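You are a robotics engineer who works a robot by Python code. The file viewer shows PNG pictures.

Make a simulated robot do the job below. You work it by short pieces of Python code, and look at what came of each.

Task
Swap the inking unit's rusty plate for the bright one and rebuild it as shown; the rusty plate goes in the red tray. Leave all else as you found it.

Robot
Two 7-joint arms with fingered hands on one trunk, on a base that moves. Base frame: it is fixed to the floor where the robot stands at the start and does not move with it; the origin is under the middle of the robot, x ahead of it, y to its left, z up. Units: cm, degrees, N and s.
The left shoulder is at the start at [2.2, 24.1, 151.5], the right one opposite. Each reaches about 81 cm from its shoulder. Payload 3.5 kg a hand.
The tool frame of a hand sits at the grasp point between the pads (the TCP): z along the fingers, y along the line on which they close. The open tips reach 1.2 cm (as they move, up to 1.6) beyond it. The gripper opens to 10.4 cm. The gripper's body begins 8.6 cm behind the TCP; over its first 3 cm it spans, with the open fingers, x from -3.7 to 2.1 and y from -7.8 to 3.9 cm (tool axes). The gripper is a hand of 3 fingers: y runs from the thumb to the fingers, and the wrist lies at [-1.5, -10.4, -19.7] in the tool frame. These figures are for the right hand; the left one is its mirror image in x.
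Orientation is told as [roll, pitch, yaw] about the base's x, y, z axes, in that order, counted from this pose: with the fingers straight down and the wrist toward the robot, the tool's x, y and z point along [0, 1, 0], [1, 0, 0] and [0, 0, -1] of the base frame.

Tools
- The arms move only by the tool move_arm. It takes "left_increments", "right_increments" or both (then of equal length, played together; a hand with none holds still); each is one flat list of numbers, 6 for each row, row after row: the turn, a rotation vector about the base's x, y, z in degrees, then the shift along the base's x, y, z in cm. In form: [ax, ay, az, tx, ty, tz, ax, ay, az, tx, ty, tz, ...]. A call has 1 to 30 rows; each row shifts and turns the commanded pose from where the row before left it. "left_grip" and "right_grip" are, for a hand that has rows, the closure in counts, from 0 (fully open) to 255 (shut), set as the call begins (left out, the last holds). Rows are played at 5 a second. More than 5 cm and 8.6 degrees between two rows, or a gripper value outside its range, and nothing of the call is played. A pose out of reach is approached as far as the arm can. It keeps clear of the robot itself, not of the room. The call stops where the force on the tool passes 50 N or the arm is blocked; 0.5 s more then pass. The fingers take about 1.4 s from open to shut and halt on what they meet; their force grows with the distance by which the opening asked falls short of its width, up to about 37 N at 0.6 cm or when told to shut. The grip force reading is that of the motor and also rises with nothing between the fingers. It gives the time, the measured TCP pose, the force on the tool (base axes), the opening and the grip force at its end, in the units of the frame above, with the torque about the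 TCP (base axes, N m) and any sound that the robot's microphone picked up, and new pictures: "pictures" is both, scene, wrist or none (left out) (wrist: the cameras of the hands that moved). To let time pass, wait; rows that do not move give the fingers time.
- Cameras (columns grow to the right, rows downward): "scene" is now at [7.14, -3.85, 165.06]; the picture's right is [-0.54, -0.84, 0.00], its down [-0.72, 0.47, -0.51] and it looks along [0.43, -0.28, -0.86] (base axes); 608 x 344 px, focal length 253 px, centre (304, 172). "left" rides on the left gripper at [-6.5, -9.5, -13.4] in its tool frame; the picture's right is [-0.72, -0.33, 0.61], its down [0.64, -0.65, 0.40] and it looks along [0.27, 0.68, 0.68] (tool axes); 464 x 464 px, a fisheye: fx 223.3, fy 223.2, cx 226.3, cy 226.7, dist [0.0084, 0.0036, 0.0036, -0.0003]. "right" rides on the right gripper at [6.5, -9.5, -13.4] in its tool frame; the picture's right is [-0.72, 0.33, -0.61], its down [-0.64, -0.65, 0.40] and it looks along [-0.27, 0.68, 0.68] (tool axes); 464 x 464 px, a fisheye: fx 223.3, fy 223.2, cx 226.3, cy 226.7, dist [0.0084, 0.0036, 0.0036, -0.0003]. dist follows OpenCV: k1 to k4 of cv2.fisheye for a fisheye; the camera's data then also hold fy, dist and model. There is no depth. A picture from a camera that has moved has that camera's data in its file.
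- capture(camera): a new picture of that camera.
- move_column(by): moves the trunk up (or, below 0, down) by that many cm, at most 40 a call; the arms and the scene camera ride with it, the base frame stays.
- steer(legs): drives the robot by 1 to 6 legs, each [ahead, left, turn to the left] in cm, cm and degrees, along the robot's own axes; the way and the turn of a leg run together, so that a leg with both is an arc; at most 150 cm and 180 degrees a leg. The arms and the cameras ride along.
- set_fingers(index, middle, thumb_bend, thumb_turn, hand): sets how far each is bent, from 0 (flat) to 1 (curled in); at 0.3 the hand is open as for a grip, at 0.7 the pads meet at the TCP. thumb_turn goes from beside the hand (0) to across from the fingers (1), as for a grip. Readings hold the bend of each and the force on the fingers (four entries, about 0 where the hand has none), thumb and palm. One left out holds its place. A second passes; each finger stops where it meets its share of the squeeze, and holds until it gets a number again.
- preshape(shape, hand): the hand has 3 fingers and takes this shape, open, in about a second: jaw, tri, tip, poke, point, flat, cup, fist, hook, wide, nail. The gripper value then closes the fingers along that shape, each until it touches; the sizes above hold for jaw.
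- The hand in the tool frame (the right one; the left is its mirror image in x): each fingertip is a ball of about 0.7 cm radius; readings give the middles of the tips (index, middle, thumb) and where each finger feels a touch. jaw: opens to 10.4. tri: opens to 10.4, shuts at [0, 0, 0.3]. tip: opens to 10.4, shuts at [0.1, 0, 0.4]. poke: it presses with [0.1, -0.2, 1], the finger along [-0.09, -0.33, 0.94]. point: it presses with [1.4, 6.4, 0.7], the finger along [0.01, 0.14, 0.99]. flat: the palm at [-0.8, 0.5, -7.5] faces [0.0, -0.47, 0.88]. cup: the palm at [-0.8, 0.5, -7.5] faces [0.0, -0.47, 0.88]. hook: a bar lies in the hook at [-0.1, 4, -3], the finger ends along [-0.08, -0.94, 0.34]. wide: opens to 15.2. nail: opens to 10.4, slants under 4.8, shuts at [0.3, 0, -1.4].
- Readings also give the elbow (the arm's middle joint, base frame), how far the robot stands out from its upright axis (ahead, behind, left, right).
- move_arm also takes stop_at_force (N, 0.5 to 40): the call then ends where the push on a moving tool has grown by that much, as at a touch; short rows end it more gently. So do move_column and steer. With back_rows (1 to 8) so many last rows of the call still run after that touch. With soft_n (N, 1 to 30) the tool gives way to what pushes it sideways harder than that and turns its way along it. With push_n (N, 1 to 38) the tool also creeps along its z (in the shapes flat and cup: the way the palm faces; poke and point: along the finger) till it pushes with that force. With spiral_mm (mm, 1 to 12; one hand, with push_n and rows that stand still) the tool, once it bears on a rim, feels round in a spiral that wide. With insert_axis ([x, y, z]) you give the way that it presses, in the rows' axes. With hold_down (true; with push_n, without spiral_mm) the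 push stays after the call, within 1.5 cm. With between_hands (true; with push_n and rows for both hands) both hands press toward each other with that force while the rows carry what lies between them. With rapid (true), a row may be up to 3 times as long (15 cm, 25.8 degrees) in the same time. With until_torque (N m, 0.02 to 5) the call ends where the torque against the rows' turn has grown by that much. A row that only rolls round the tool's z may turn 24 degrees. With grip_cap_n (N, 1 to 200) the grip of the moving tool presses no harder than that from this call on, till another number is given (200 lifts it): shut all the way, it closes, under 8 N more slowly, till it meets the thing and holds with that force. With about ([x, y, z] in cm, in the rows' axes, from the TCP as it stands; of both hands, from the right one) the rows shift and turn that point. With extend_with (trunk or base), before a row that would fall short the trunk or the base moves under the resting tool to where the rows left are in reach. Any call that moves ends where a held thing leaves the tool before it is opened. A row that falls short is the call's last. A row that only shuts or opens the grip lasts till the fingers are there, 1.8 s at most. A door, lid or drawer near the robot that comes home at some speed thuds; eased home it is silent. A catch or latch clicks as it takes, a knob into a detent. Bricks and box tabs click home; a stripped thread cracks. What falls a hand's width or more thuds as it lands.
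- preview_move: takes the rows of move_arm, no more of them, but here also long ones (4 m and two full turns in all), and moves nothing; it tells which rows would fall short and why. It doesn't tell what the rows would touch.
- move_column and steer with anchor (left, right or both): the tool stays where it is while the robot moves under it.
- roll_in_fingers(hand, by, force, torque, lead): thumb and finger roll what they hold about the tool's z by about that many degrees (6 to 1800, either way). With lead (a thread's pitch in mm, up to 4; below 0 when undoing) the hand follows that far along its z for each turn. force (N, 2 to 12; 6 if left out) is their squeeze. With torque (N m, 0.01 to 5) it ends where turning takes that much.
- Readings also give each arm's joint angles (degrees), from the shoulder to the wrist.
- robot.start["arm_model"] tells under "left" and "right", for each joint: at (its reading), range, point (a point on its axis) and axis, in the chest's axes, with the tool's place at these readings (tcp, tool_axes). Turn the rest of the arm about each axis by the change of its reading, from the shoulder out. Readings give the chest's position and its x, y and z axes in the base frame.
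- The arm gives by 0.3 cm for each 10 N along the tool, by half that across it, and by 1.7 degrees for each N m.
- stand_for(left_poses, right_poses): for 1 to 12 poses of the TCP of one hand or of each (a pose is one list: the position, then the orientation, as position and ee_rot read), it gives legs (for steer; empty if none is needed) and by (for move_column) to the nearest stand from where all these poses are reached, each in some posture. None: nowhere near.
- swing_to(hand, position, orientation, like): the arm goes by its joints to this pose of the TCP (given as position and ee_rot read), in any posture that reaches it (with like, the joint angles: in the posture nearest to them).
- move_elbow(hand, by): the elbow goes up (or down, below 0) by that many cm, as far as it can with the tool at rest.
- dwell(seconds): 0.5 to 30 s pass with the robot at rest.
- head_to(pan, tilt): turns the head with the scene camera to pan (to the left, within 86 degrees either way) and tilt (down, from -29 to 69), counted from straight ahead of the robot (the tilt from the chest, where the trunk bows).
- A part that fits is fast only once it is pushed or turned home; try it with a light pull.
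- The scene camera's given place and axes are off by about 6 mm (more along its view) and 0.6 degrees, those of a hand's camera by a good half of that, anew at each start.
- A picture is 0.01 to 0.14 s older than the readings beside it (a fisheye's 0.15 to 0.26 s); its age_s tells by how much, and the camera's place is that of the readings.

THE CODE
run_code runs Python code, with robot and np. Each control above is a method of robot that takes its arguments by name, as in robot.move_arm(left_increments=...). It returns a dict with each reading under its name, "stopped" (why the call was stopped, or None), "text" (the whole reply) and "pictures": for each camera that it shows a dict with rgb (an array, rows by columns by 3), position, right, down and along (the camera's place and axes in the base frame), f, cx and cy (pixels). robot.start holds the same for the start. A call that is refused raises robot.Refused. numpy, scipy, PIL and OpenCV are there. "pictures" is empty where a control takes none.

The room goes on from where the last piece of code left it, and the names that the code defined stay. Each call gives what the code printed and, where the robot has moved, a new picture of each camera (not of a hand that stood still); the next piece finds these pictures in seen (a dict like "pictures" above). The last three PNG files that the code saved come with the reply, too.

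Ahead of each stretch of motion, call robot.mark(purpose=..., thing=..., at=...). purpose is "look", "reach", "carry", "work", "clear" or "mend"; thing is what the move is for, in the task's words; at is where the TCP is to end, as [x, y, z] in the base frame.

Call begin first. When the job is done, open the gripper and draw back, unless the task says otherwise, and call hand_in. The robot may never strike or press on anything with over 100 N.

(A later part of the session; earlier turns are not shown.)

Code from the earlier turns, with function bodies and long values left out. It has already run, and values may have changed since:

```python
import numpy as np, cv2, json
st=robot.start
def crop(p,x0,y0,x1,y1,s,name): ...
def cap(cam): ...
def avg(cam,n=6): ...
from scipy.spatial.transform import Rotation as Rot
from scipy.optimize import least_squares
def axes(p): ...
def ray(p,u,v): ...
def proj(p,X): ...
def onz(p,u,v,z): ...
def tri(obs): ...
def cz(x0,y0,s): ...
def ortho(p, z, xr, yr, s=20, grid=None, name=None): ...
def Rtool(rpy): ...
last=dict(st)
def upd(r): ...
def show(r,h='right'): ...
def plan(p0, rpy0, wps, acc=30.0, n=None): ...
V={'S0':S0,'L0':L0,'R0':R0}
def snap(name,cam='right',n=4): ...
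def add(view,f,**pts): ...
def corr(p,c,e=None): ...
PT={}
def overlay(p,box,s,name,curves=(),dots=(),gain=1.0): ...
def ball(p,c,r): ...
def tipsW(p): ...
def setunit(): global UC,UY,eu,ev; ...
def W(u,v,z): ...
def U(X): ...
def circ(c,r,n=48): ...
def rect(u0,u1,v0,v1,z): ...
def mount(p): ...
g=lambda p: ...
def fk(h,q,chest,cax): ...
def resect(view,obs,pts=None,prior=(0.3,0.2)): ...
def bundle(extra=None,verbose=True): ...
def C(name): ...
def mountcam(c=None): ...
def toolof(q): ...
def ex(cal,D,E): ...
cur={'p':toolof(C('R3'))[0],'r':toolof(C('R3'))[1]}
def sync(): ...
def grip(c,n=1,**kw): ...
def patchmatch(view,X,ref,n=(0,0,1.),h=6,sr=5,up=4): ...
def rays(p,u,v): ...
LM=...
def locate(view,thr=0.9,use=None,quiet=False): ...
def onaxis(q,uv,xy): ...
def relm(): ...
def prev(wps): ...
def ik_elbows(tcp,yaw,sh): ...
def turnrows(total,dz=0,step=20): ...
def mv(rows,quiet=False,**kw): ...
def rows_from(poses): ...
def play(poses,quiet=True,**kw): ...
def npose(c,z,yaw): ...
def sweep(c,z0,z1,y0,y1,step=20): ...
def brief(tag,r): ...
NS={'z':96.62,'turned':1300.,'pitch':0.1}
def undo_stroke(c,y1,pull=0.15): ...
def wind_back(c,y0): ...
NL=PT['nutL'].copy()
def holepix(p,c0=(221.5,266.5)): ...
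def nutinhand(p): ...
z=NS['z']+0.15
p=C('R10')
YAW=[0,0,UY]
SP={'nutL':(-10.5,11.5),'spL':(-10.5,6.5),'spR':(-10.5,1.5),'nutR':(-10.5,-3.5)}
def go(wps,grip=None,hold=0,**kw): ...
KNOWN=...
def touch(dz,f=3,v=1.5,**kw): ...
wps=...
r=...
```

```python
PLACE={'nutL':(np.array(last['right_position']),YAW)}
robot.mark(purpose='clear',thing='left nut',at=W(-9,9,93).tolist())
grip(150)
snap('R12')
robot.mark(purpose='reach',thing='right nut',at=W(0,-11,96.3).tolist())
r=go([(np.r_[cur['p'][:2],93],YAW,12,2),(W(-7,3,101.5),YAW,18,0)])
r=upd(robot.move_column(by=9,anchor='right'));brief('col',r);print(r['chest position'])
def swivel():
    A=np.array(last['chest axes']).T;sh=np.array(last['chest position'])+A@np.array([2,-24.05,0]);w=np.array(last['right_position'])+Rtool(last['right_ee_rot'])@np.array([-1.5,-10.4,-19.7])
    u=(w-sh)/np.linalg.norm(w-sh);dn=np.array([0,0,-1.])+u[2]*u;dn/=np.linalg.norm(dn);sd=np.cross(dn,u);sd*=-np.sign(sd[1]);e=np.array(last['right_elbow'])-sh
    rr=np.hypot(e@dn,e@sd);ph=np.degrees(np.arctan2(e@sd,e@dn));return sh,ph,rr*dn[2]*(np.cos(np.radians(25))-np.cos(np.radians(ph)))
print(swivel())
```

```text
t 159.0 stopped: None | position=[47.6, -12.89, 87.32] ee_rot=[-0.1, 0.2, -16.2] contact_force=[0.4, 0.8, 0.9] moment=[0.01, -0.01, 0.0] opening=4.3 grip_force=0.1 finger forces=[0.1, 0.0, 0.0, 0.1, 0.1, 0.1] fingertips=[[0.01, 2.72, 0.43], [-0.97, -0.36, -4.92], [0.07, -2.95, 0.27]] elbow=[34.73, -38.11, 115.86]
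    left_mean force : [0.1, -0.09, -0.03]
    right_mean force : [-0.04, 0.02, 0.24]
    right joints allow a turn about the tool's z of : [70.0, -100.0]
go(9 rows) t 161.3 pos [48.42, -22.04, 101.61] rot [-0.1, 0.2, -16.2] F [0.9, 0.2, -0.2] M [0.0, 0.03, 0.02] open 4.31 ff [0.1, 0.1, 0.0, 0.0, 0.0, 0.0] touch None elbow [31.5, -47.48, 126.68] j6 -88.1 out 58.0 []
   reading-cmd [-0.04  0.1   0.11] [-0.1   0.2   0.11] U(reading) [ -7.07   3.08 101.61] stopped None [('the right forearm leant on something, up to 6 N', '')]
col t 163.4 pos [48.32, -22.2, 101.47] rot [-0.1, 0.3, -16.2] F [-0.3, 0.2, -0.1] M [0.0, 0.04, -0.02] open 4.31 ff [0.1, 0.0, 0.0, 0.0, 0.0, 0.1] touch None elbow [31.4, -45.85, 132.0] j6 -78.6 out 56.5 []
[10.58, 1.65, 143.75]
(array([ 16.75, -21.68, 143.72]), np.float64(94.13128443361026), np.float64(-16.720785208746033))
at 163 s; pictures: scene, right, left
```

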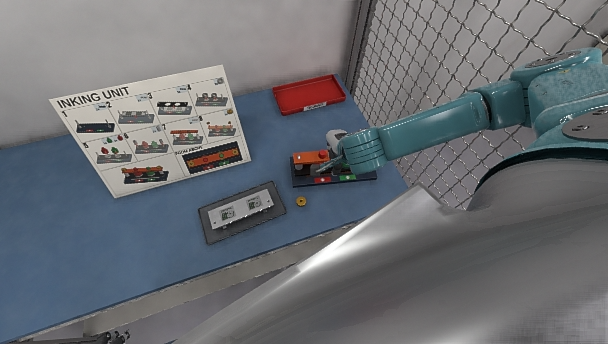

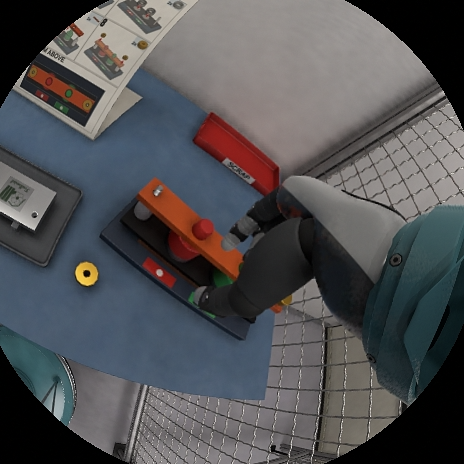

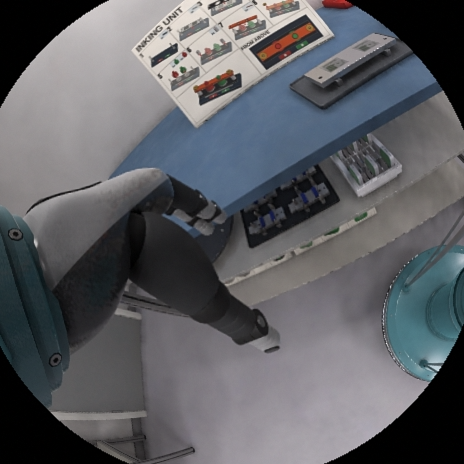

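```python
robot.mark(purpose='reach',thing='right nut',at=list(last['right_position']))
r=upd(robot.move_elbow(hand='right',by=-17));brief('elbow',r);print(swivel(),r['right_joint angles'],[(k,r[k]) for k in r if k not in KNOWN])
AM=st['arm_model']['right'];AX=[np.array(a)/np.linalg.norm(a) for a in AM['axis']];AP=[np.array(a,float) for a in AM['point']];QR=np.array(AM['range'])
def chain(q):
    R=np.eye(3);t=np.zeros(3);pts=[];axs=[]
    for j in range(7):
        o=R@AP[j]+t;a=R@AX[j];pts.append(o);axs.append(a);Rj=Rot.from_rotvec(a*np.radians(q[j]-AM['at'][j])).as_matrix();R=Rj@R;t=o+Rj@(t-o)
    return np.array(pts),np.array(axs),R@np.array(AM['tcp'])+t,R@np.array(AM['tool_axes']).T
def simrows(rows,q=None,chest=None):
    q=np.array(last['right_joint angles'] if q is None else q,float);M=np.array(last['chest axes']).T;c=np.array(last['chest position'] if chest is None else chest)
    _,_,p,R=chain(q);out=[]
    for row in rows:
        for s in range(3):
            p=p+M.T@row[3:]/3;R=Rot.from_rotvec(np.radians(M.T@row[:3]/3)).as_matrix()@R
            for it in range(4):
                pts,axs,pp,RR=chain(q);J=np.vstack([np.cross(axs,pp-pts).T,axs.T*20]);e=np.r_[p-pp,20*Rot.from_matrix(R@RR.T).as_rotvec()]
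                dq=np.degrees(np.linalg.pinv(J)@e);lim=((q+dq<QR[:,0])|(q+dq>QR[:,1]))
                if lim.any(): J[:,lim]=0;dq=np.degrees(np.linalg.pinv(J,1e-3)@e)
                q=np.clip(q+dq,QR[:,0],QR[:,1])
        pts=chain(q)[0];out.append(np.r_[c+M@pts[3],c+M@pts[5],q])
    return np.array(out)
def fenceclr(o):
    e=np.vstack([o[:,:3],o[:,3:6]]);return float((e[:,1]-(-50.6-0.058*e[:,0])).min()-5)
# check the predictor on the wind-back that was played earlier
o=simrows(turnrows(-264.5),q=[65.5,26.1,-75.2,60.3,81.0,-114.8,-160.1],chest=[11.61,1.81,134.6]);print(o[-1],'actual elbow [39.87,-33.38,117.07] q [48.7,35.7,-68.2,103.4,25.3,-115,122.6]')
o=simrows(np.vstack([[0,0,0,2.8/5,-15.3/5,-5/5]]*5+[turnrows(36),turnrows(-140),turnrows(140),turnrows(-140)]));print(o[::3,[0,1,2,4,11,12]],fenceclr(o))
```

```text
elbow t 165.9 pos [48.35, -22.25, 101.51] rot [-0.1, 0.3, -16.2] F [0.4, 1.0, -0.4] M [0.0, 0.01, -0.02] open 4.31 ff [0.0, 0.0, 0.0, 0.1, 0.0, 0.1] touch None elbow [13.26, -32.58, 115.42] j6 -80.1 out 40.2 []
(array([ 16.77, -21.72, 143.76]), np.float64(25.541235281579127), np.float64(-0.06877829689080915)) [-15.5, 19.6, -5.5, 127.5, -6.7, -80.1, 41.3] []
[  42.67  -34.    122.59   52.53   -8.22  117.92   62.05   38.73  -84.32  102.71   40.06 -107.95  131.71] actual elbow [39.87,-33.38,117.07] q [48.7,35.7,-68.2,103.4,25.3,-115,122.6]
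[[  12.94  -34.15  116.39  -23.82  -75.48   40.41]
 [  12.93  -38.57  118.88  -33.    -61.09   35.79]
 [  15.63  -46.32  126.11  -40.92  -37.07    9.48]
 [  13.52  -41.52  121.06  -37.15  -51.97   29.69]
 [  18.45  -27.97  114.16  -28.3   -87.31   68.29]
 [  27.77  -22.24  115.53  -27.87 -107.17  100.05]
 [  18.46  -27.73  114.11  -28.3   -87.1    67.79]
 [  13.4   -41.1   120.72  -37.15  -52.41   28.26]
 [  15.44  -46.08  125.79  -40.74  -37.89   10.5 ]
 [  15.54  -31.66  115.17  -30.53  -76.79   55.8 ]
 [  25.87  -22.71  114.88  -27.33 -103.7    92.91]] -1.3994158940254522
at 166 s; pictures: scene
```

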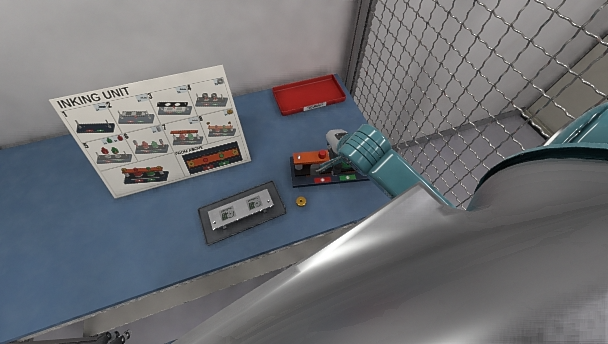

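```python
sync();NR=PT['nutR'].copy()
wps=[(npose(NR,100.5,-110)[0],[0,0,-110],24,1.5),(npose(NR,98.2,-125)[0],[0,0,-125],16,0)]
rows=plan(cur['p'],cur['r'],wps);o=simrows(rows);print(len(rows),fenceclr(o),o[-1])
print(robot.preview_move(right_increments=np.vstack([rows,[0,0,0,0,0,-2]]).ravel().tolist())['text'].split('\n')[0])
robot.mark(purpose='reach',thing='right nut',at=np.r_[NR[:2],96.2].tolist())
r=go(wps,hold=2);print(r['right_joint angles'])
snap('R13');p=C('R13');overlay(p,(150,210,280,340),8,'a.png',[circ(NR,1.5),circ(NR,0.37)]+[ball(p,t,0.7) for t in tipsW(V['R13'])[[0,2]]],gain=1.3);
```

```text
22 14.282842265129432 [  28.92  -21.77  116.     56.09  -28.18  118.07   19.19    1.97   23.47   82.54  -42.46 -110.76  100.96]
every row is in reach
go(24 rows) t 170.8 pos [51.39, -37.67, 98.32] rot [0.1, 0.0, -125.2] F [-0.09, -0.36, -0.04] M [-0.02, -0.01, -0.02] open 4.31 ff [0.1, 0.1, 0.0, 0.1, 0.0, 0.0] touch None elbow [28.83, -23.24, 115.63] j6 -113.0 out 50.2 []
   reading-cmd [ 0.15 -0.07  0.12] [ 0.1  0.  -0.2] U(reading) [  0.17 -11.09  98.32] stopped None []
[18.2, 5.0, 19.5, 82.3, -37.7, -113.0, 104.1]
at 171 s; pictures: scene, right, a.png
```

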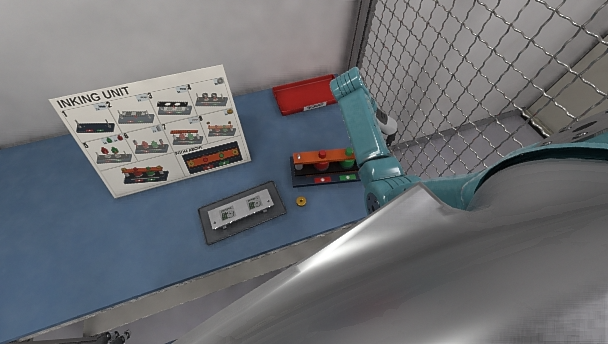

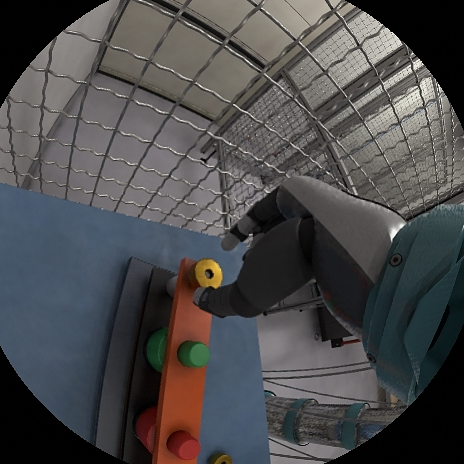

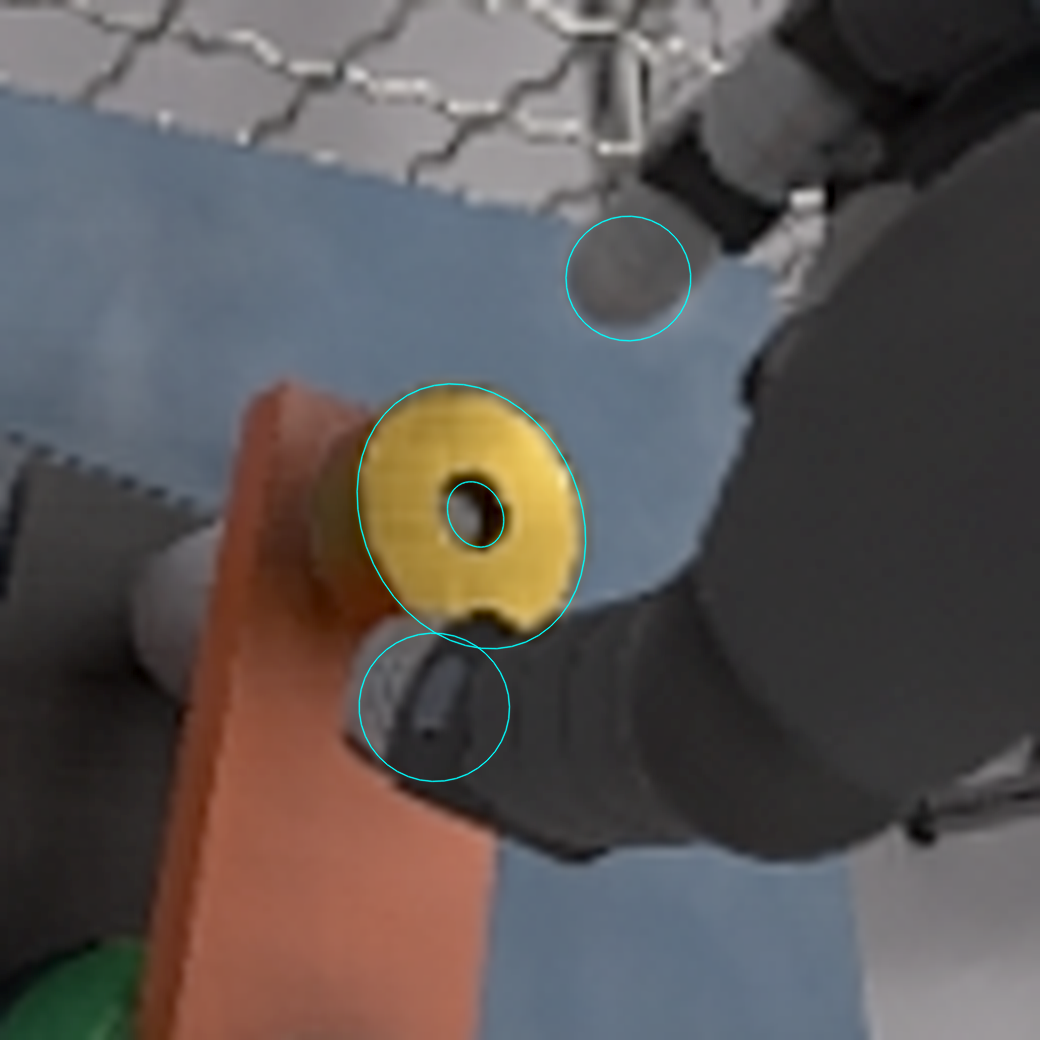

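```python
sync()
robot.mark(purpose='work',thing='right nut',at=np.r_[NR[:2],96.3].tolist())
r=go([(npose(NR,96.27,-125)[0],[0,0,-125],5,0)],grip=160,stop_at_force=6)
assert not r['stopped']
NS={'z':96.27,'turned':0.,'pitch':0.125}
def undo_stroke(c,y1,pull=0.15,capn=7):
    y0=cur['r'][2];z=NS['z']
    r=play([npose(c,z,y0)],right_grip=255,grip_cap_n=capn)
    if r['right_opening']<2.0: brief('lost',r);return 'lost'
    dz=NS['pitch']*(y1-y0)/360
    ps=sweep(c,z,z+dz,y0,y1)+([npose(c,z+dz+pull,y1)]*4 if pull else [])
    assert fenceclr(simrows(rows_from(ps)))>2.5
    r=play(ps);NS['z']+=dz;NS['turned']+=y1-y0;brief('turned %d'%NS['turned'],r)
    return r
r=undo_stroke(NR,-20,pull=0,capn=12);print(nutinhand(cap('right')))
if r['right_elbow'][1]>-41.5:
    r=wind_back(NR,-125);brief('back',r)
    r=undo_stroke(NR,-20,pull=0);print(nutinhand(cap('right')))
```

```text
go(3 rows) t 172.2 pos [51.2, -37.45, 96.06] rot [0.1, 0.0, -125.2] F [-0.4, -0.1, -0.3] M [-0.01, -0.02, 0.0] open 3.98 ff [0.0, 0.1, 0.1, 0.1, 0.0, 0.0] touch None elbow [28.39, -22.93, 115.36] j6 -109.5 out 49.9 []
   reading-cmd [-0.04  0.15 -0.21] [ 0.1  0.  -0.2] U(reading) [ -0.07 -10.93  96.06] stopped None []
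turned 105 t 175.5 pos [51.25, -37.53, 96.33] rot [-0.2, 0.0, -19.8] F [0.9, -1.2, -0.1] M [-0.02, -0.02, -0.02] open 2.54 ff [10.5, 0.1, 0.0, 0.0, 9.8, 0.0] touch [[0.08, 1.44, 0.32], None, [-0.04, -1.45, 0.2]] elbow [13.58, -40.29, 120.02] j6 -57.0 out 49.6 []
(array([222.52, 265.34]), 0.55, array([0.26, 0.58]))
back t 178.6 pos [51.14, -37.59, 96.14] rot [-0.1, 0.2, -125.0] F [0.6, 1.2, -0.3] M [-0.01, -0.02, 0.01] open 3.77 ff [0.0, 0.0, 0.0, 0.0, 0.0, 0.0] touch None elbow [28.25, -23.86, 115.36] j6 -111.0 out 49.9 []
turned 210 t 182.0 pos [51.28, -37.34, 96.24] rot [-0.2, -0.2, -19.7] F [0.8, -0.6, 0.7] M [-0.02, 0.02, -0.03] open 2.29 ff [6.8, 0.1, 0.0, 0.0, 6.1, 0.1] touch [[-0.14, 1.45, 0.42], None, [-0.03, -1.41, 0.31]] elbow [13.82, -41.22, 120.81] j6 -56.3 out 49.8 []
(array([221.64, 265.3 ]), 0.46, array([0.42, 0.94]))
at 182 s; pictures: scene, right
```

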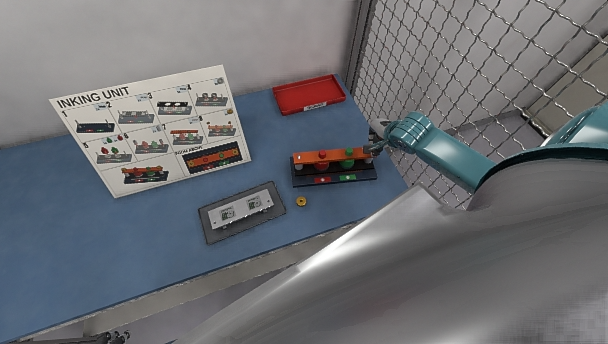

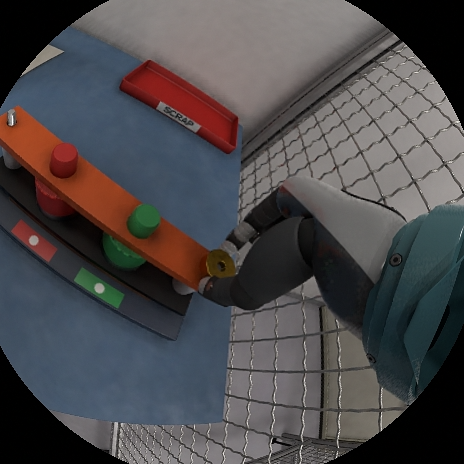

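```python
def elbow_in(limit=-41.0,by=-5):
    if last['right_elbow'][1]<limit:
        r=upd(robot.move_elbow(hand='right',by=by));print('   elbow ->',r['right_elbow'],r['stopped'],r['right_position'],r['right_contact_force'])
for i in range(15):
    elbow_in()
    r=wind_back(NR,-125)
    if r['stopped']: break
    pull=0.15 if NS['turned']>900 else 0
    r=undo_stroke(NR,-20,pull=pull)
    if r=='lost' or r['stopped']: break
    ex_=[(k,r[k]) for k in r if k not in KNOWN]
    print('    nut top above TCP',nutinhand(cap('right'))[1],ex_)
    if ex_: break
    if pull and r['right_mean force'][2]>-1.4: print('free?');break
```

```text
elbow -> [13.0, -33.42, 115.63] None [51.28, -37.37, 96.25] [-0.5, 1.0, -0.6]
turned 315 t 189.6 pos [51.34, -37.37, 96.31] rot [-0.1, 0.0, -19.8] F [2.5, 0.6, 0.2] M [0.01, -0.01, -0.03] open 2.28 ff [6.9, 0.1, 0.0, 0.0, 5.5, 0.0] touch [[-0.07, 1.45, 0.43], None, [0.26, -1.54, 0.28]] elbow [14.03, -40.75, 120.32] j6 -56.9 out 49.6 []
    nut top above TCP 0.41 []
turned 420 t 196.1 pos [51.28, -37.49, 96.39] rot [0.0, 0.0, -19.7] F [1.9, 0.6, -0.8] M [0.0, -0.04, -0.04] open 2.28 ff [7.6, 0.0, 0.0, 0.0, 5.8, 0.1] touch [[-0.05, 1.51, 0.5], None, [-0.06, -1.57, 0.39]] elbow [13.56, -40.87, 119.99] j6 -56.8 out 49.6 []
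    nut top above TCP 0.4 []
turned 525 t 202.1 pos [51.36, -37.6, 96.51] rot [-0.2, 0.0, -20.1] F [1.7, 0.8, 0.8] M [0.0, 0.0, -0.02] open 2.44 ff [6.0, 0.1, 0.1, 0.1, 4.7, 0.1] touch [[0.07, 1.4, 0.45], None, [0.0, -1.49, 0.29]] elbow [13.99, -41.13, 120.47] j6 -56.9 out 49.7 []
    nut top above TCP 0.27 []
   elbow -> [13.17, -32.8, 115.79] None [51.39, -37.59, 96.51] [1.7, -0.4, 0.1]
turned 630 t 209.1 pos [51.33, -37.56, 96.4] rot [0.1, 0.2, -19.5] F [2.5, -1.5, -0.8] M [0.01, -0.02, -0.04] open 1.99 ff [8.2, 0.0, 0.1, 0.1, 6.3, 0.0] touch [[-0.05, 1.29, 0.39], None, [0.02, -1.47, 0.22]] elbow [13.7, -41.06, 120.66] j6 -56.5 out 49.7 []
    nut top above TCP 0.25 []
   elbow -> [13.14, -33.21, 115.84] None [51.35, -37.57, 96.4] [2.9, 0.1, -0.2]
turned 735 t 216.7 pos [51.4, -37.64, 96.52] rot [-0.1, 0.1, -19.8] F [2.6, -0.8, 0.2] M [0.01, 0.01, -0.03] open 2.42 ff [7.4, 0.0, 0.1, 0.0, 4.9, 0.1] touch [[-0.04, 1.24, 0.39], None, [0.1, -1.54, 0.3]] elbow [14.05, -41.45, 120.44] j6 -56.6 out 49.7 []
    nut top above TCP 0.19 []
   elbow -> [13.28, -32.83, 115.79] None [51.4, -37.69, 96.51] [3.4, 1.5, -0.5]
turned 840 t 223.9 pos [51.34, -37.44, 96.57] rot [-0.1, -0.1, -19.8] F [2.6, 0.7, 0.0] M [0.01, 0.0, -0.02] open 2.23 ff [7.8, 0.1, 0.0, 0.0, 5.6, 0.0] touch [[-0.12, 1.31, 0.44], None, [0.17, -1.53, 0.31]] elbow [14.24, -41.3, 120.72] j6 -56.7 out 49.7 []
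    nut top above TCP 0.18 []
   elbow -> [12.92, -33.15, 115.77] None [51.34, -37.47, 96.56] [2.2, 0.5, 0.1]
turned 945 t 231.1 pos [51.24, -37.62, 96.6] rot [-0.1, -0.3, -19.6] F [3.0, -1.7, 0.3] M [-0.02, -0.02, -0.02] open 2.36 ff [7.0, 0.1, 0.1, 0.1, 3.5, 0.0] touch [[-0.13, 1.4, 0.34], None, [0.0, -1.52, 0.26]] elbow [13.75, -40.82, 120.63] j6 -57.1 out 49.7 []
    nut top above TCP -0.01 []
turned 1050 t 237.7 pos [51.36, -37.56, 96.76] rot [-0.2, 0.1, -19.4] F [3.17, -2.9, -1.48] M [-0.01, -0.03, -0.03] open 2.35 ff [8.8, 0.0, 0.0, 0.0, 4.5, 0.0] touch [[0.19, 1.38, 0.33], None, [0.03, -1.63, 0.24]] elbow [13.91, -41.23, 120.67] j6 -57.1 out 49.7 []
    nut top above TCP 0.04 []
   elbow -> [12.98, -32.84, 115.63] None [51.36, -37.6, 96.79] [2.6, -2.1, -2.2]
turned 1155 t 244.8 pos [51.24, -37.36, 96.72] rot [-0.1, -0.2, -19.6] F [3.39, 1.05, -1.58] M [0.04, -0.03, -0.05] open 2.27 ff [7.6, 0.1, 0.0, 0.0, 4.9, 0.0] touch [[-0.04, 1.31, 0.32], None, [-0.05, -1.45, 0.29]] elbow [13.91, -41.47, 120.63] j6 -56.9 out 49.7 []
    nut top above TCP 0.07 []
   elbow -> [12.64, -34.27, 116.06] None [51.24, -37.32, 96.73] [4.0, 0.7, -2.3]
turned 1260 t 251.6 pos [51.42, -37.6, 96.86] rot [-0.1, -0.1, -19.5] F [5.41, -2.89, -1.52] M [-0.02, -0.04, -0.04] open 2.09 ff [8.9, 0.0, 0.1, 0.0, 3.0, 0.0] touch [[0.02, 1.26, 0.48], None, [0.01, -1.64, 0.32]] elbow [13.69, -41.3, 120.45] j6 -57.0 out 49.8 []
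    nut top above TCP -0.13 []
   elbow -> [12.89, -33.17, 115.91] None [51.42, -37.6, 96.88] [4.5, -2.0, -2.1]
turned 1365 t 259.1 pos [51.24, -37.68, 96.97] rot [0.0, 0.1, -19.5] F [5.61, -1.03, -1.89] M [0.02, -0.04, -0.02] open 2.23 ff [8.5, 0.1, 0.0, 0.0, 3.0, 0.0] touch [[0.01, 1.32, 0.37], None, [-0.04, -1.56, 0.29]] elbow [13.46, -41.34, 120.63] j6 -57.1 out 49.8 []
    nut top above TCP -0.1 []
   elbow -> [12.93, -34.27, 116.48] None [51.24, -37.7, 96.97] [5.2, -0.3, -0.4]
turned 1470 t 266.1 pos [51.38, -37.52, 96.94] rot [-0.1, -0.3, -19.5] F [4.88, 0.72, -0.68] M [-0.03, -0.03, -0.04] open 2.34 ff [8.3, 0.1, 0.1, 0.1, 4.0, 0.1] touch [[-0.03, 1.2, 0.37], None, [0.11, -1.48, 0.3]] elbow [13.78, -41.89, 121.24] j6 -56.6 out 50.0 []
    nut top above TCP -0.11 []
free?
at 266 s; pictures: scene, right
```

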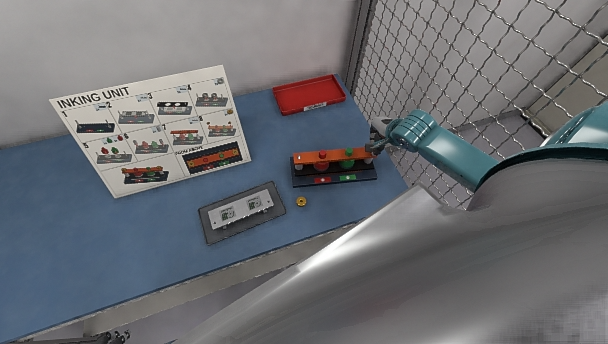

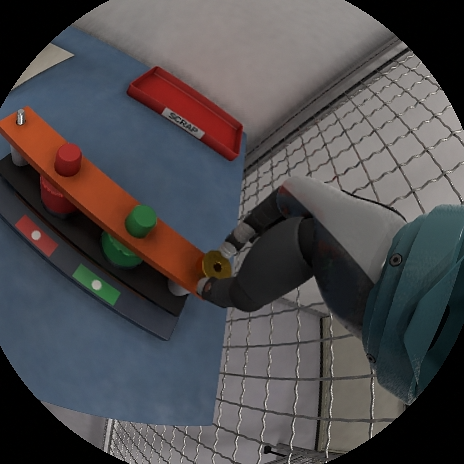

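```python
LM0={k:v for k,v in LM.items() if not k.startswith('sh')};UC0=UC.copy();UY0=UY
LMU={k:U(v[0]) for k,v in LM0.items()}
def unitpose(view,thr=0.85,sr=9,quiet=False,guess=None):
    # pose of the unit from its labels, trusting the camera's reported pose
    q=C(view) if isinstance(view,str) else view;obs={}
    c0,y0=(UC,UY) if guess is None else guess
    for it in range(2):
        Rz=Rot.from_euler('z',y0-UY0,degrees=True).as_matrix();T=lambda X:Rz@(X-np.r_[UC0,0])+np.r_[c0,0]
        obs={}
        for k,(X,rf,n) in LM0.items():
            r2=dict(rf);r2['position']=T(rf['position']);r2['right'],r2['down'],r2['along']=axes(rf)@Rz.T
            c=proj(q,T(X))
            if np.hypot(c[0]-226,c[1]-227)>250 or c.min()<8 or c.max()>455: continue
            uv,s=patchmatch(q,T(X),r2,n,h=5,sr=sr if it==0 else 4)
            if s>thr: obs[k]=uv
        if len(obs)<3: print('too few',list(obs));return None
        A=np.array([LMU[k] for k in obs]);uv=np.array(list(obs.values()))
        def f(x):
            R_=Rot.from_euler('z',x[2],degrees=True).as_matrix();return np.r_[((proj(q,A@R_.T+np.r_[x[:2],x[3]])-uv)/0.25).ravel(),x[3]/0.15]
        s=least_squares(f,np.r_[c0,y0,0],loss='soft_l1',f_scale=2);c0,y0=s.x[:2],s.x[2]
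    if not quiet: print('unit: n',len(obs),'rms px',round(float(np.sqrt(np.mean(s.fun[:-1]**2))*0.25),2),'centre',c0,'yaw %.2f'%y0,'dz %.2f'%s.x[3],'| change',c0-UC,'%.2f'%(y0-UY))
    return s.x
snap('R14');x=unitpose('R14');unitpose('R5')
def Wx(x,u,v,z): return Rot.from_euler('z',x[2],degrees=True).apply([u,v,z])+np.r_[x[:2],x[3]]
print('right post now',Wx(x,0,-10.97,96),'left',Wx(x,0,10.97,96),'NR',NR)
p=C('R14');overlay(p,(0,90,270,350),5,'a.png',[circ(Wx(x,0,-10.97,96.44),0.37),circ(Wx(x,0,-10.97,96.94),0.37),circ(Wx(x,0,10.97,96.2),0.3),circ(Wx(x,0,10.97,95.0),0.3),rect(-5.3,5.3,-13.4,13.4,87.75)],gain=1.3)
S5=snap('S5','scene');crop(S5,270,130,400,220,9,'c.png')
```

```text
unit: n 10 rms px 0.09 centre [ 54.32 -27.07] yaw -16.38 dz 0.02 | change [-0.02 -0.09] -0.07
unit: n 10 rms px 0.11 centre [ 54.33 -26.99] yaw -16.30 dz -0.02 | change [-0.   -0.01] 0.01
right post now [ 51.23 -37.6   96.02] left [ 57.41 -16.55  96.02] NR [ 51.26 -37.51  96.43]
at 266 s; pictures: a.png, c.png
```

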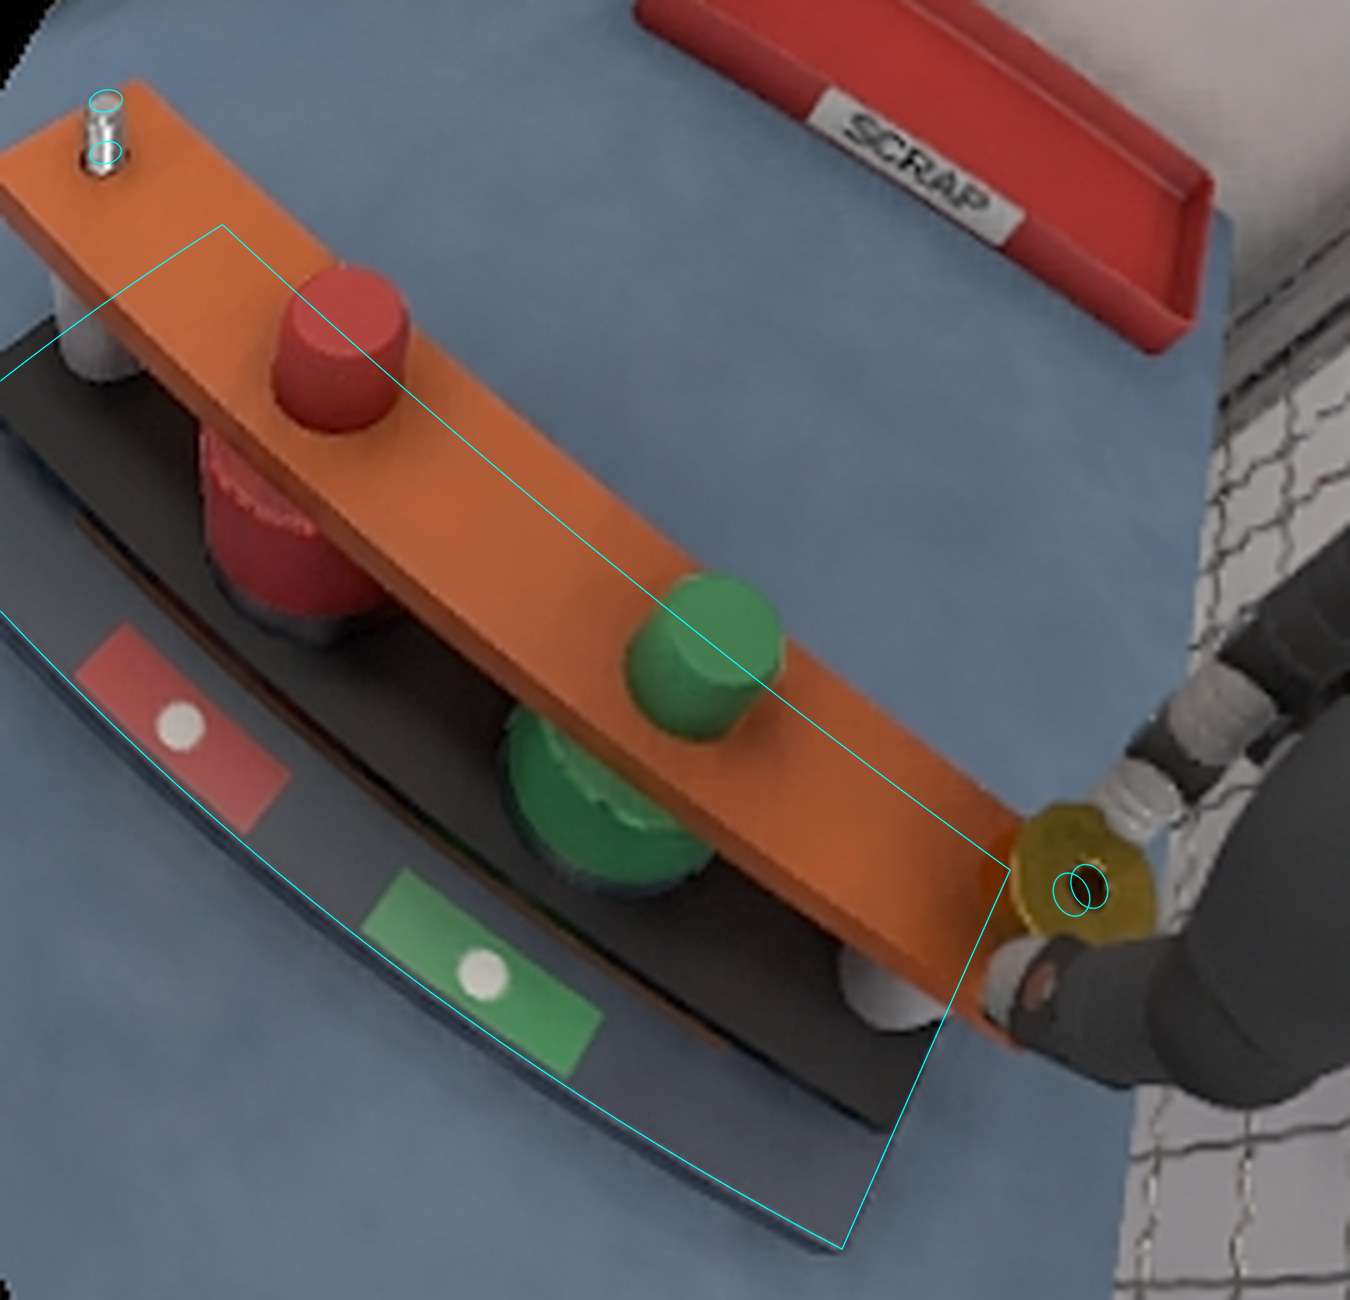

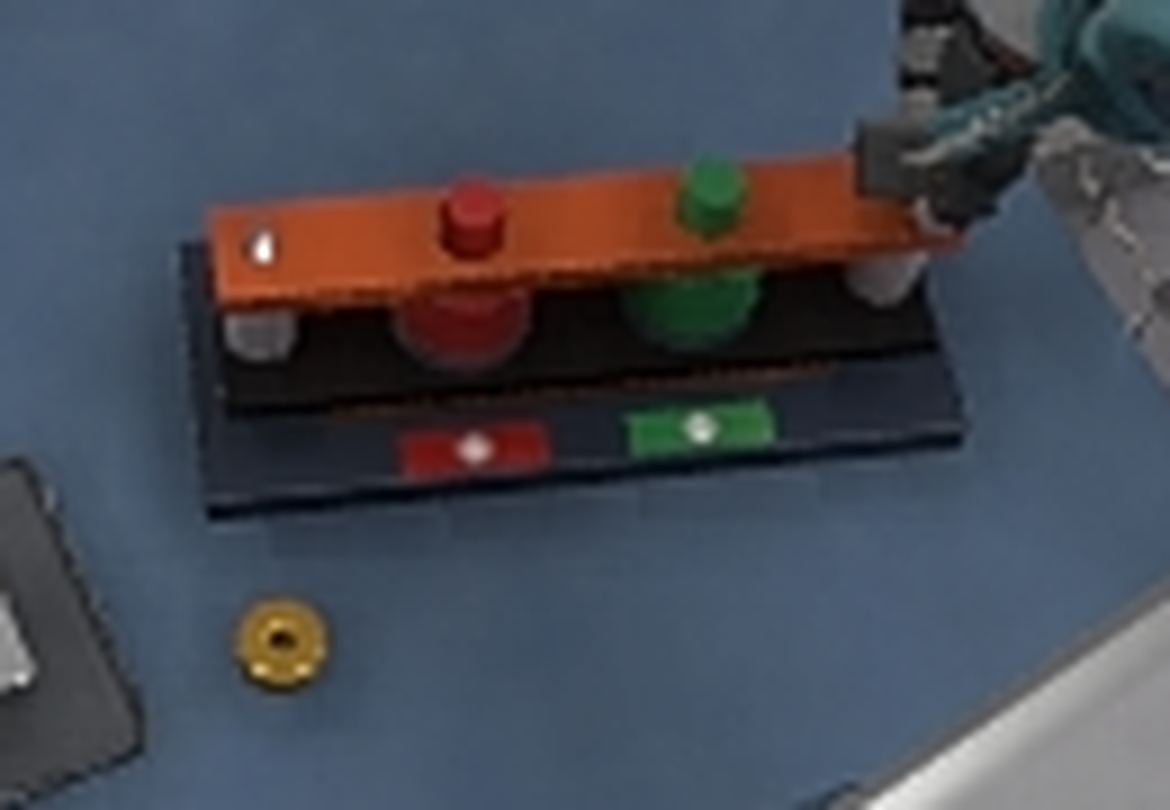

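```python
robot.mark(purpose='carry',thing='right nut',at=np.r_[NR[:2],97.5].tolist())
n0=nutinhand(cap('right'))
r=mv([[0,0,0,0.1,-0.03,0.1],[0,0,0,0.03,0,0.2],[0,0,0,0,0,0.25]]+[[0]*6]*3,stop_at_force=6,quiet=True);brief('lift',r);print(r['stopped'])
p=snap('R15');print(n0,nutinhand(p));sync()
crop(p,160,210,280,330,8,'a.png')
```

```text
lift t 267.5 pos [51.35, -37.67, 97.31] rot [-0.1, -0.1, -19.7] F [3.94, 0.28, -5.66] M [-0.01, 0.03, -0.03] open 2.29 ff [7.3, 0.0, 0.0, 0.0, 3.4, 0.0] touch [[-0.04, 1.26, 0.37], None, [-0.13, -1.49, 0.37]] elbow [13.87, -41.78, 121.37] j6 -57.5 out 50.2 []
None
(array([217.43, 267.12]), -0.11, array([0.45, 1.  ])) (array([216.25, 267.8 ]), -0.28, array([0.39, 0.88]))
at 268 s; pictures: scene, right, a.png
```

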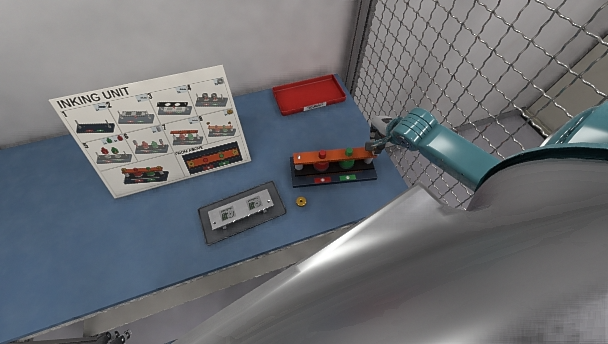

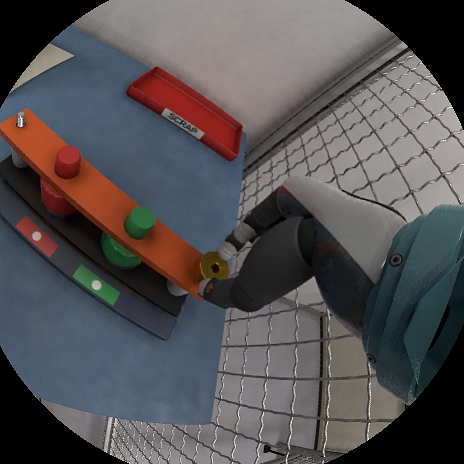

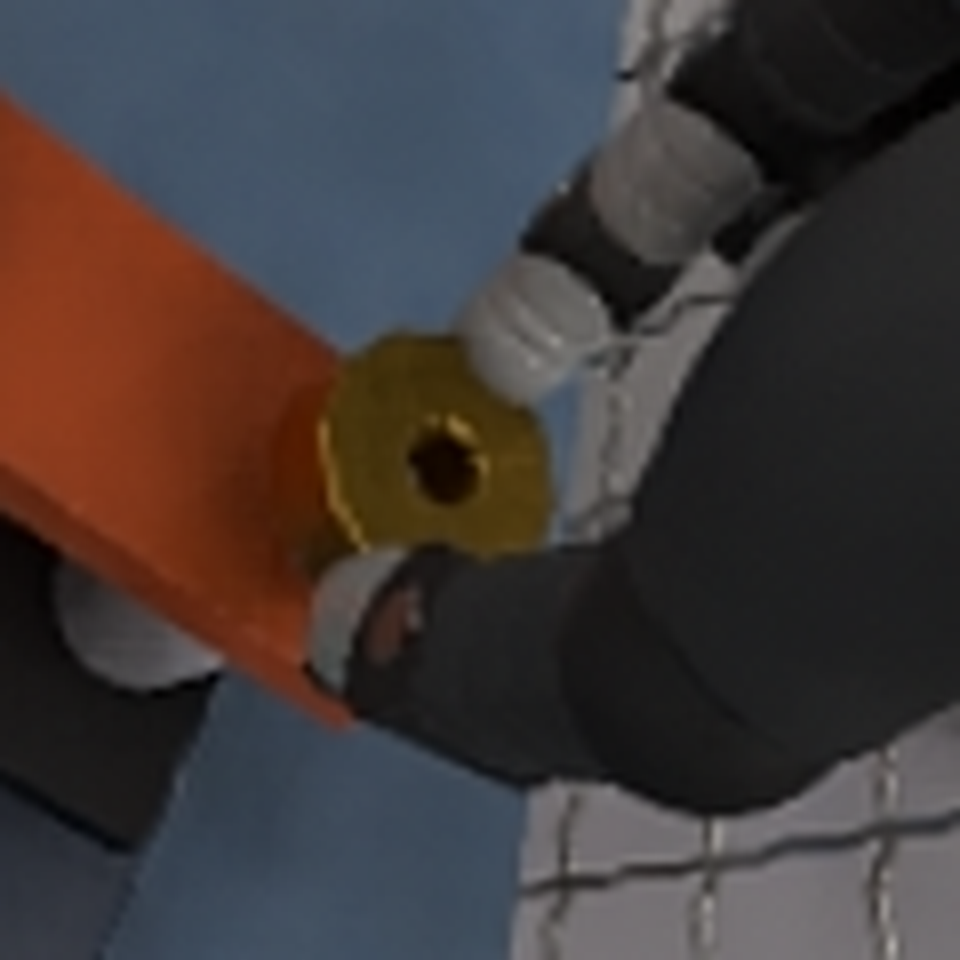

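```python
robot.mark(purpose='work',thing='right nut',at=np.r_[NR[:2],96.7].tolist())
NS['pitch']=0.1;NS['z']=96.62
cur['p'][2]+=0.17
y1=cur['r'][2]
r=play([(cur['p'].copy(),cur['r'].copy())]*2+sweep(NR,96.9,96.62,y1,-125,step=23)+[npose(NR,96.62,-125)]*2,right_grip=160);brief('back',r)
print('reading - cmd',np.array(r['right_position'])-cur['p']);sync()
p=snap('R16');print(nutinhand(p))
r=undo_stroke(NR,-20,pull=0.25);print(nutinhand(cap('right')))
```

```text
Traceback (most recent call last):
  File "code38", line 6, in <module>
    r=play([(cur['p'].copy(),cur['r'].copy())]*2+sweep(NR,96.9,96.62,y1,-125,step=23)+[npose(NR,96.62,-125)]*2,right_grip=160);brief('back',r)
  File "code26", line 8, in play
    r=mv(rows_from(poses),quiet=quiet,**kw);cur['p']=np.array(poses[-1][0],float);cur['r']=np.array(poses[-1][1],float)
  File "code25", line 8, in mv
    r=upd(robot.move_arm(right_increments=[float(x) for x in np.ravel(rows)],**kw))
          ~~~~~~~~~~~~~~^^^^^^^^^^^^^^^^^^^^^^^^^^^^^^^^^^^^^^^^^^^^^^^^^^^^^^^^^^
Refused: row 3 steps farther than a row can; nothing moved
at 268 s; pictures: scene
```

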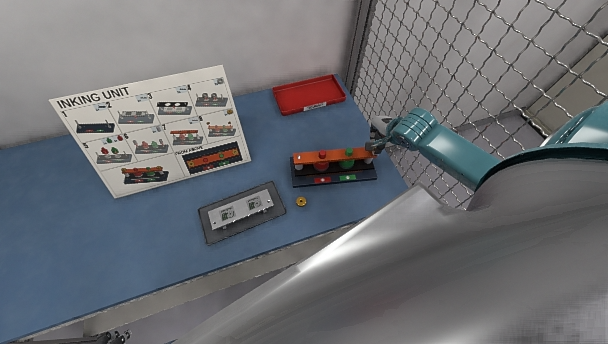

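```python
r=play([(cur['p']+[0,0,-0.2],cur['r'].copy()),npose(NR,97.0,y1),npose(NR,96.62,y1)]+sweep(NR,96.62,96.62,y1,-125,step=23)+[npose(NR,96.62,-125)]*2,right_grip=160);brief('back',r)
print('reading - cmd',np.array(r['right_position'])-cur['p']);cur['p']=np.array(r['right_position'])
p=snap('R16');print(nutinhand(p))
r=undo_stroke(NR,-20,pull=0.25);print(nutinhand(cap('right')))
```

```text
back t 270.0 pos [51.24, -37.58, 96.76] rot [0.0, -0.1, -125.4] F [-0.04, -0.14, -0.37] M [0.0, -0.01, 0.0] open 4.01 ff [0.0, 0.0, 0.0, 0.1, 0.1, 0.0] touch None elbow [28.48, -24.15, 115.83] j6 -112.1 out 50.0 []
reading - cmd [-0.    0.02  0.14]
(array([219.91, 267.01]), 0.18, array([0.08, 0.17]))
turned 1575 t 273.8 pos [51.32, -37.62, 96.88] rot [0.0, 0.0, -20.2] F [1.86, -0.28, -1.06] M [-0.01, -0.03, -0.03] open 2.4 ff [3.3, 0.0, 0.0, 0.1, 2.0, 0.0] touch [[-0.02, 1.15, 0.34], None, [0.06, -1.62, 0.29]] elbow [13.98, -41.61, 120.59] j6 -57.4 out 49.8 []
(array([220.49, 266.86]), 0.25, array([0.03, 0.08]))
at 274 s; pictures: scene, right
```

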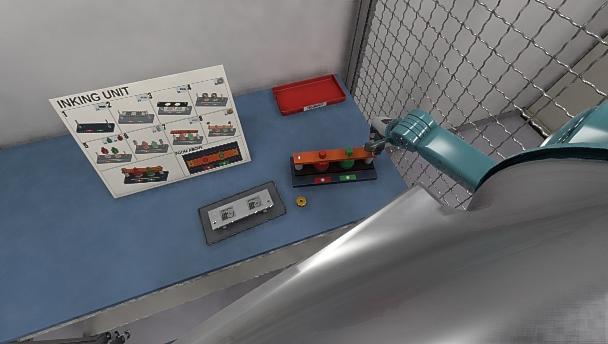

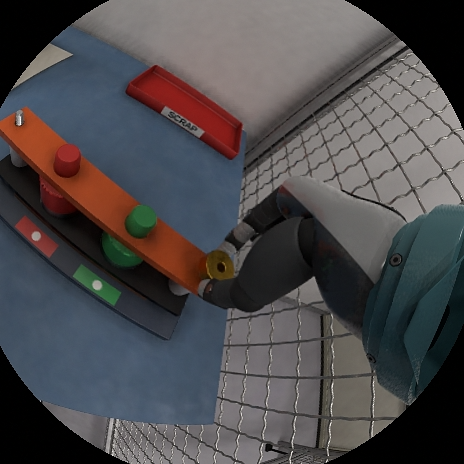

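```python
robot.mark(purpose='carry',thing='right nut',at=np.r_[NR[:2],97.5].tolist())
z=cur['p'][2]
r=play([npose(NR,z,-20),npose(NR,z+0.2,-20),npose(NR,z+0.45,-20)]+[npose(NR,z+0.45,-20)]*3,right_grip=255,grip_cap_n=8,stop_at_force=4);brief('lift',r)
print(nutinhand(cap('right')))
if not r['stopped'] and r['right_mean force'][2]>-1.8 and nutinhand(cap('right'))[1]>0.05:
    robot.mark(purpose='carry',thing='right nut',at=W(*SP['nutR'],87.4).tolist())
    wps=[(np.r_[cur['p'][:2],100.5],[0,0,-20],8,1.5),(W(*SP['nutR'],99),YAW,18,4),(W(*SP['nutR'],88.2),YAW,16,0)]
    print('fence',fenceclr(simrows(plan(cur['p'],cur['r'],wps))))
    r=go(wps)
    if r['right_opening']>2 and not r['stopped']: r=touch(-1.4,2.5)
    snap('R17');print(nutinhand(V['R17']))
```

```text
lift t 275.1 pos [51.29, -37.54, 97.41] rot [0.0, 0.0, -20.2] F [0.31, 0.01, -0.3] M [0.0, 0.01, -0.03] open 2.67 ff [2.6, 0.0, 0.0, 0.0, 2.7, 0.0] touch [[0.06, 1.12, 0.4], None, [-0.01, -1.67, 0.22]] elbow [14.08, -41.89, 120.95] j6 -58.1 out 49.9 []
(array([220.55, 267.6 ]), 0.22, array([-0.25, -0.56]))
fence 3.9240606161668268
go(11 rows) t 277.8 pos [43.12, -27.52, 88.07] rot [-0.1, 0.0, -16.7] F [0.4, 0.6, -1.0] M [0.05, 0.03, 0.01] open 2.46 ff [3.3, 0.1, 0.1, 0.1, 3.4, 0.0] touch [[0.0, 1.16, 0.4], None, [0.03, -1.68, 0.29]] elbow [8.18, -34.95, 117.66] j6 -48.6 out 42.1 []
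   reading-cmd [-0.16 -0.13 -0.13] [-0.1   0.   -0.39] U(reading) [-10.61  -3.67  88.07] stopped None []
touch t 279.3 pos [43.38, -27.54, 87.33] rot [-0.1, 0.0, -16.7] F [-0.2, 0.1, 0.7] M [-0.03, -0.01, -0.02] open 2.32 ff [4.3, 0.0, 0.0, 0.0, 3.9, 0.1] touch [[-0.03, 1.17, 0.36], None, [-0.03, -1.65, 0.33]] elbow [8.46, -34.51, 117.42] j6 -47.4 out 41.7 []
   stopped stopped in row 5 (right hand): the force on the tool changed by as much as was asked; the commanded pose now lies on the row's line, as far along as the tool got [('stopped in row 5 (right hand)', "the force on the tool changed by as much as was asked; the commanded pose now lies on the row's line, as far along as the tool got")]
(array([220.46, 267.57]), 0.21, array([-0.23, -0.5 ]))
at 279 s; pictures: scene, right
```

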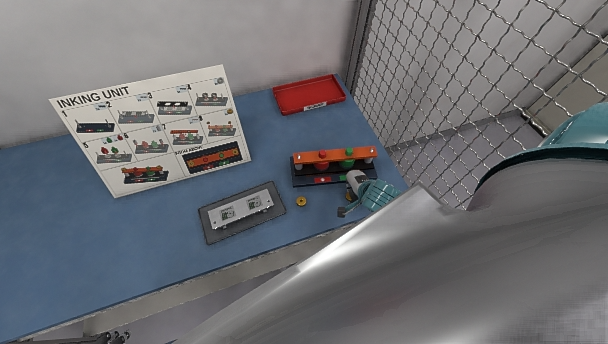

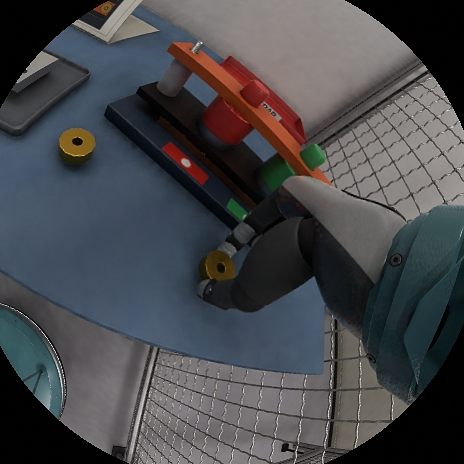

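```python
PLACE['nutR']=(np.array(last['right_position']),YAW)
robot.mark(purpose='clear',thing='right nut',at=W(-8,-2,99).tolist())
r=grip(150);snap('R18')
cur['p']=(cur['p']+np.array(r['right_position']))/2;cur['r']=cur['r']+0.5*(np.array(r['right_ee_rot'])-cur['r'])
robot.mark(purpose='reach',thing='orange bar',at=W(0,0.1,94.8).tolist())
wps=[(np.r_[cur['p'][:2],95],YAW,14,3),(W(-7,-2,99.5),YAW,18,2),(W(0,0.1,99),YAW,14,0)]
o=simrows(plan(cur['p'],cur['r'],wps));print('fence',fenceclr(o))
r=go(wps)
r=upd(robot.preshape(shape='jaw',hand='right'))
r=upd(robot.move_column(by=-7,anchor='right'));brief('col',r);print(r['chest position'],swivel())
r=upd(robot.dwell(seconds=0.5));sync();brief('dwell',r)
snap('R19');locate('R19')
p=C('R19');overlay(p,(70,170,330,370),6,'a.png',[rect(-1.85,1.85,-12.5,12.5,95.0)]+[circ(W(0,v,96.2),0.3) for v in (10.97,-10.97)],gain=1.2);
```

```text
t 280.7 stopped: None | position=[43.37, -27.57, 87.29] ee_rot=[-0.1, 0.0, -16.7] contact_force=[0.0, 0.3, -0.9] moment=[-0.03, 0.03, 0.02] opening=4.36 grip_force=0.1 finger forces=[0.0, 0.0, 0.0, 0.0, 0.0, 0.0] fingertips=[[0.02, 2.92, 0.45], [-0.75, -0.34, -4.81], [0.06, -2.87, 0.28]] elbow=[8.46, -34.51, 117.42]
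    left_mean force : [-0.04, 0.07, 0.0]
    right_mean force : [-0.04, 0.11, 0.44]
    right joints allow a turn about the tool's z of : [40.0, -60.0]
fence 8.430346456509419
go(11 rows) t 283.4 pos [54.24, -26.99, 99.09] rot [-0.2, 0.0, -16.2] F [-0.4, 0.3, 0.1] M [0.02, -0.02, 0.01] open 4.31 ff [0.0, 0.0, 0.0, 0.0, 0.0, 0.1] touch None elbow [17.9, -36.41, 116.69] j6 -71.2 out 45.6 []
   reading-cmd [-0.12 -0.1   0.09] [-0.2   0.    0.11] U(reading) [-0.09 -0.04 99.09] stopped None []
col t 286.5 pos [54.15, -27.03, 99.14] rot [-0.1, -0.1, -16.2] F [-0.2, -0.2, -0.3] M [-0.01, 0.0, -0.01] open 9.77 ff [0.0, 0.0, 0.0, 0.1, 0.0, 0.0] touch None elbow [20.01, -38.12, 111.28] j6 -83.9 out 47.8 []
[11.34, 1.76, 136.84] (array([ 17.51, -21.57, 136.77]), np.float64(41.0897207767585), np.float64(-3.0750580108942716))
dwell t 287.6 pos [54.24, -27.15, 99.22] rot [-0.1, 0.0, -16.2] F [-0.1, 0.12, 0.41] M [-0.02, 0.0, 0.02] open 9.77 ff [0.0, 0.0, 0.1, 0.0, 0.1, 0.0] touch None elbow [20.01, -38.12, 111.28] j6 -83.9 out 47.8 []
R19 n 15 (labels 9) rms 0.39 U [-0.21 -0.07 99.04] rpy [ -0.08  -0.06 -16.21] | minus reading [-0.13  0.16 -0.18] [ 0.02 -0.06 -0.01] | minus cmd [-0.13  0.16 -0.18]
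at 291 s; pictures: scene, right, left, a.png
```

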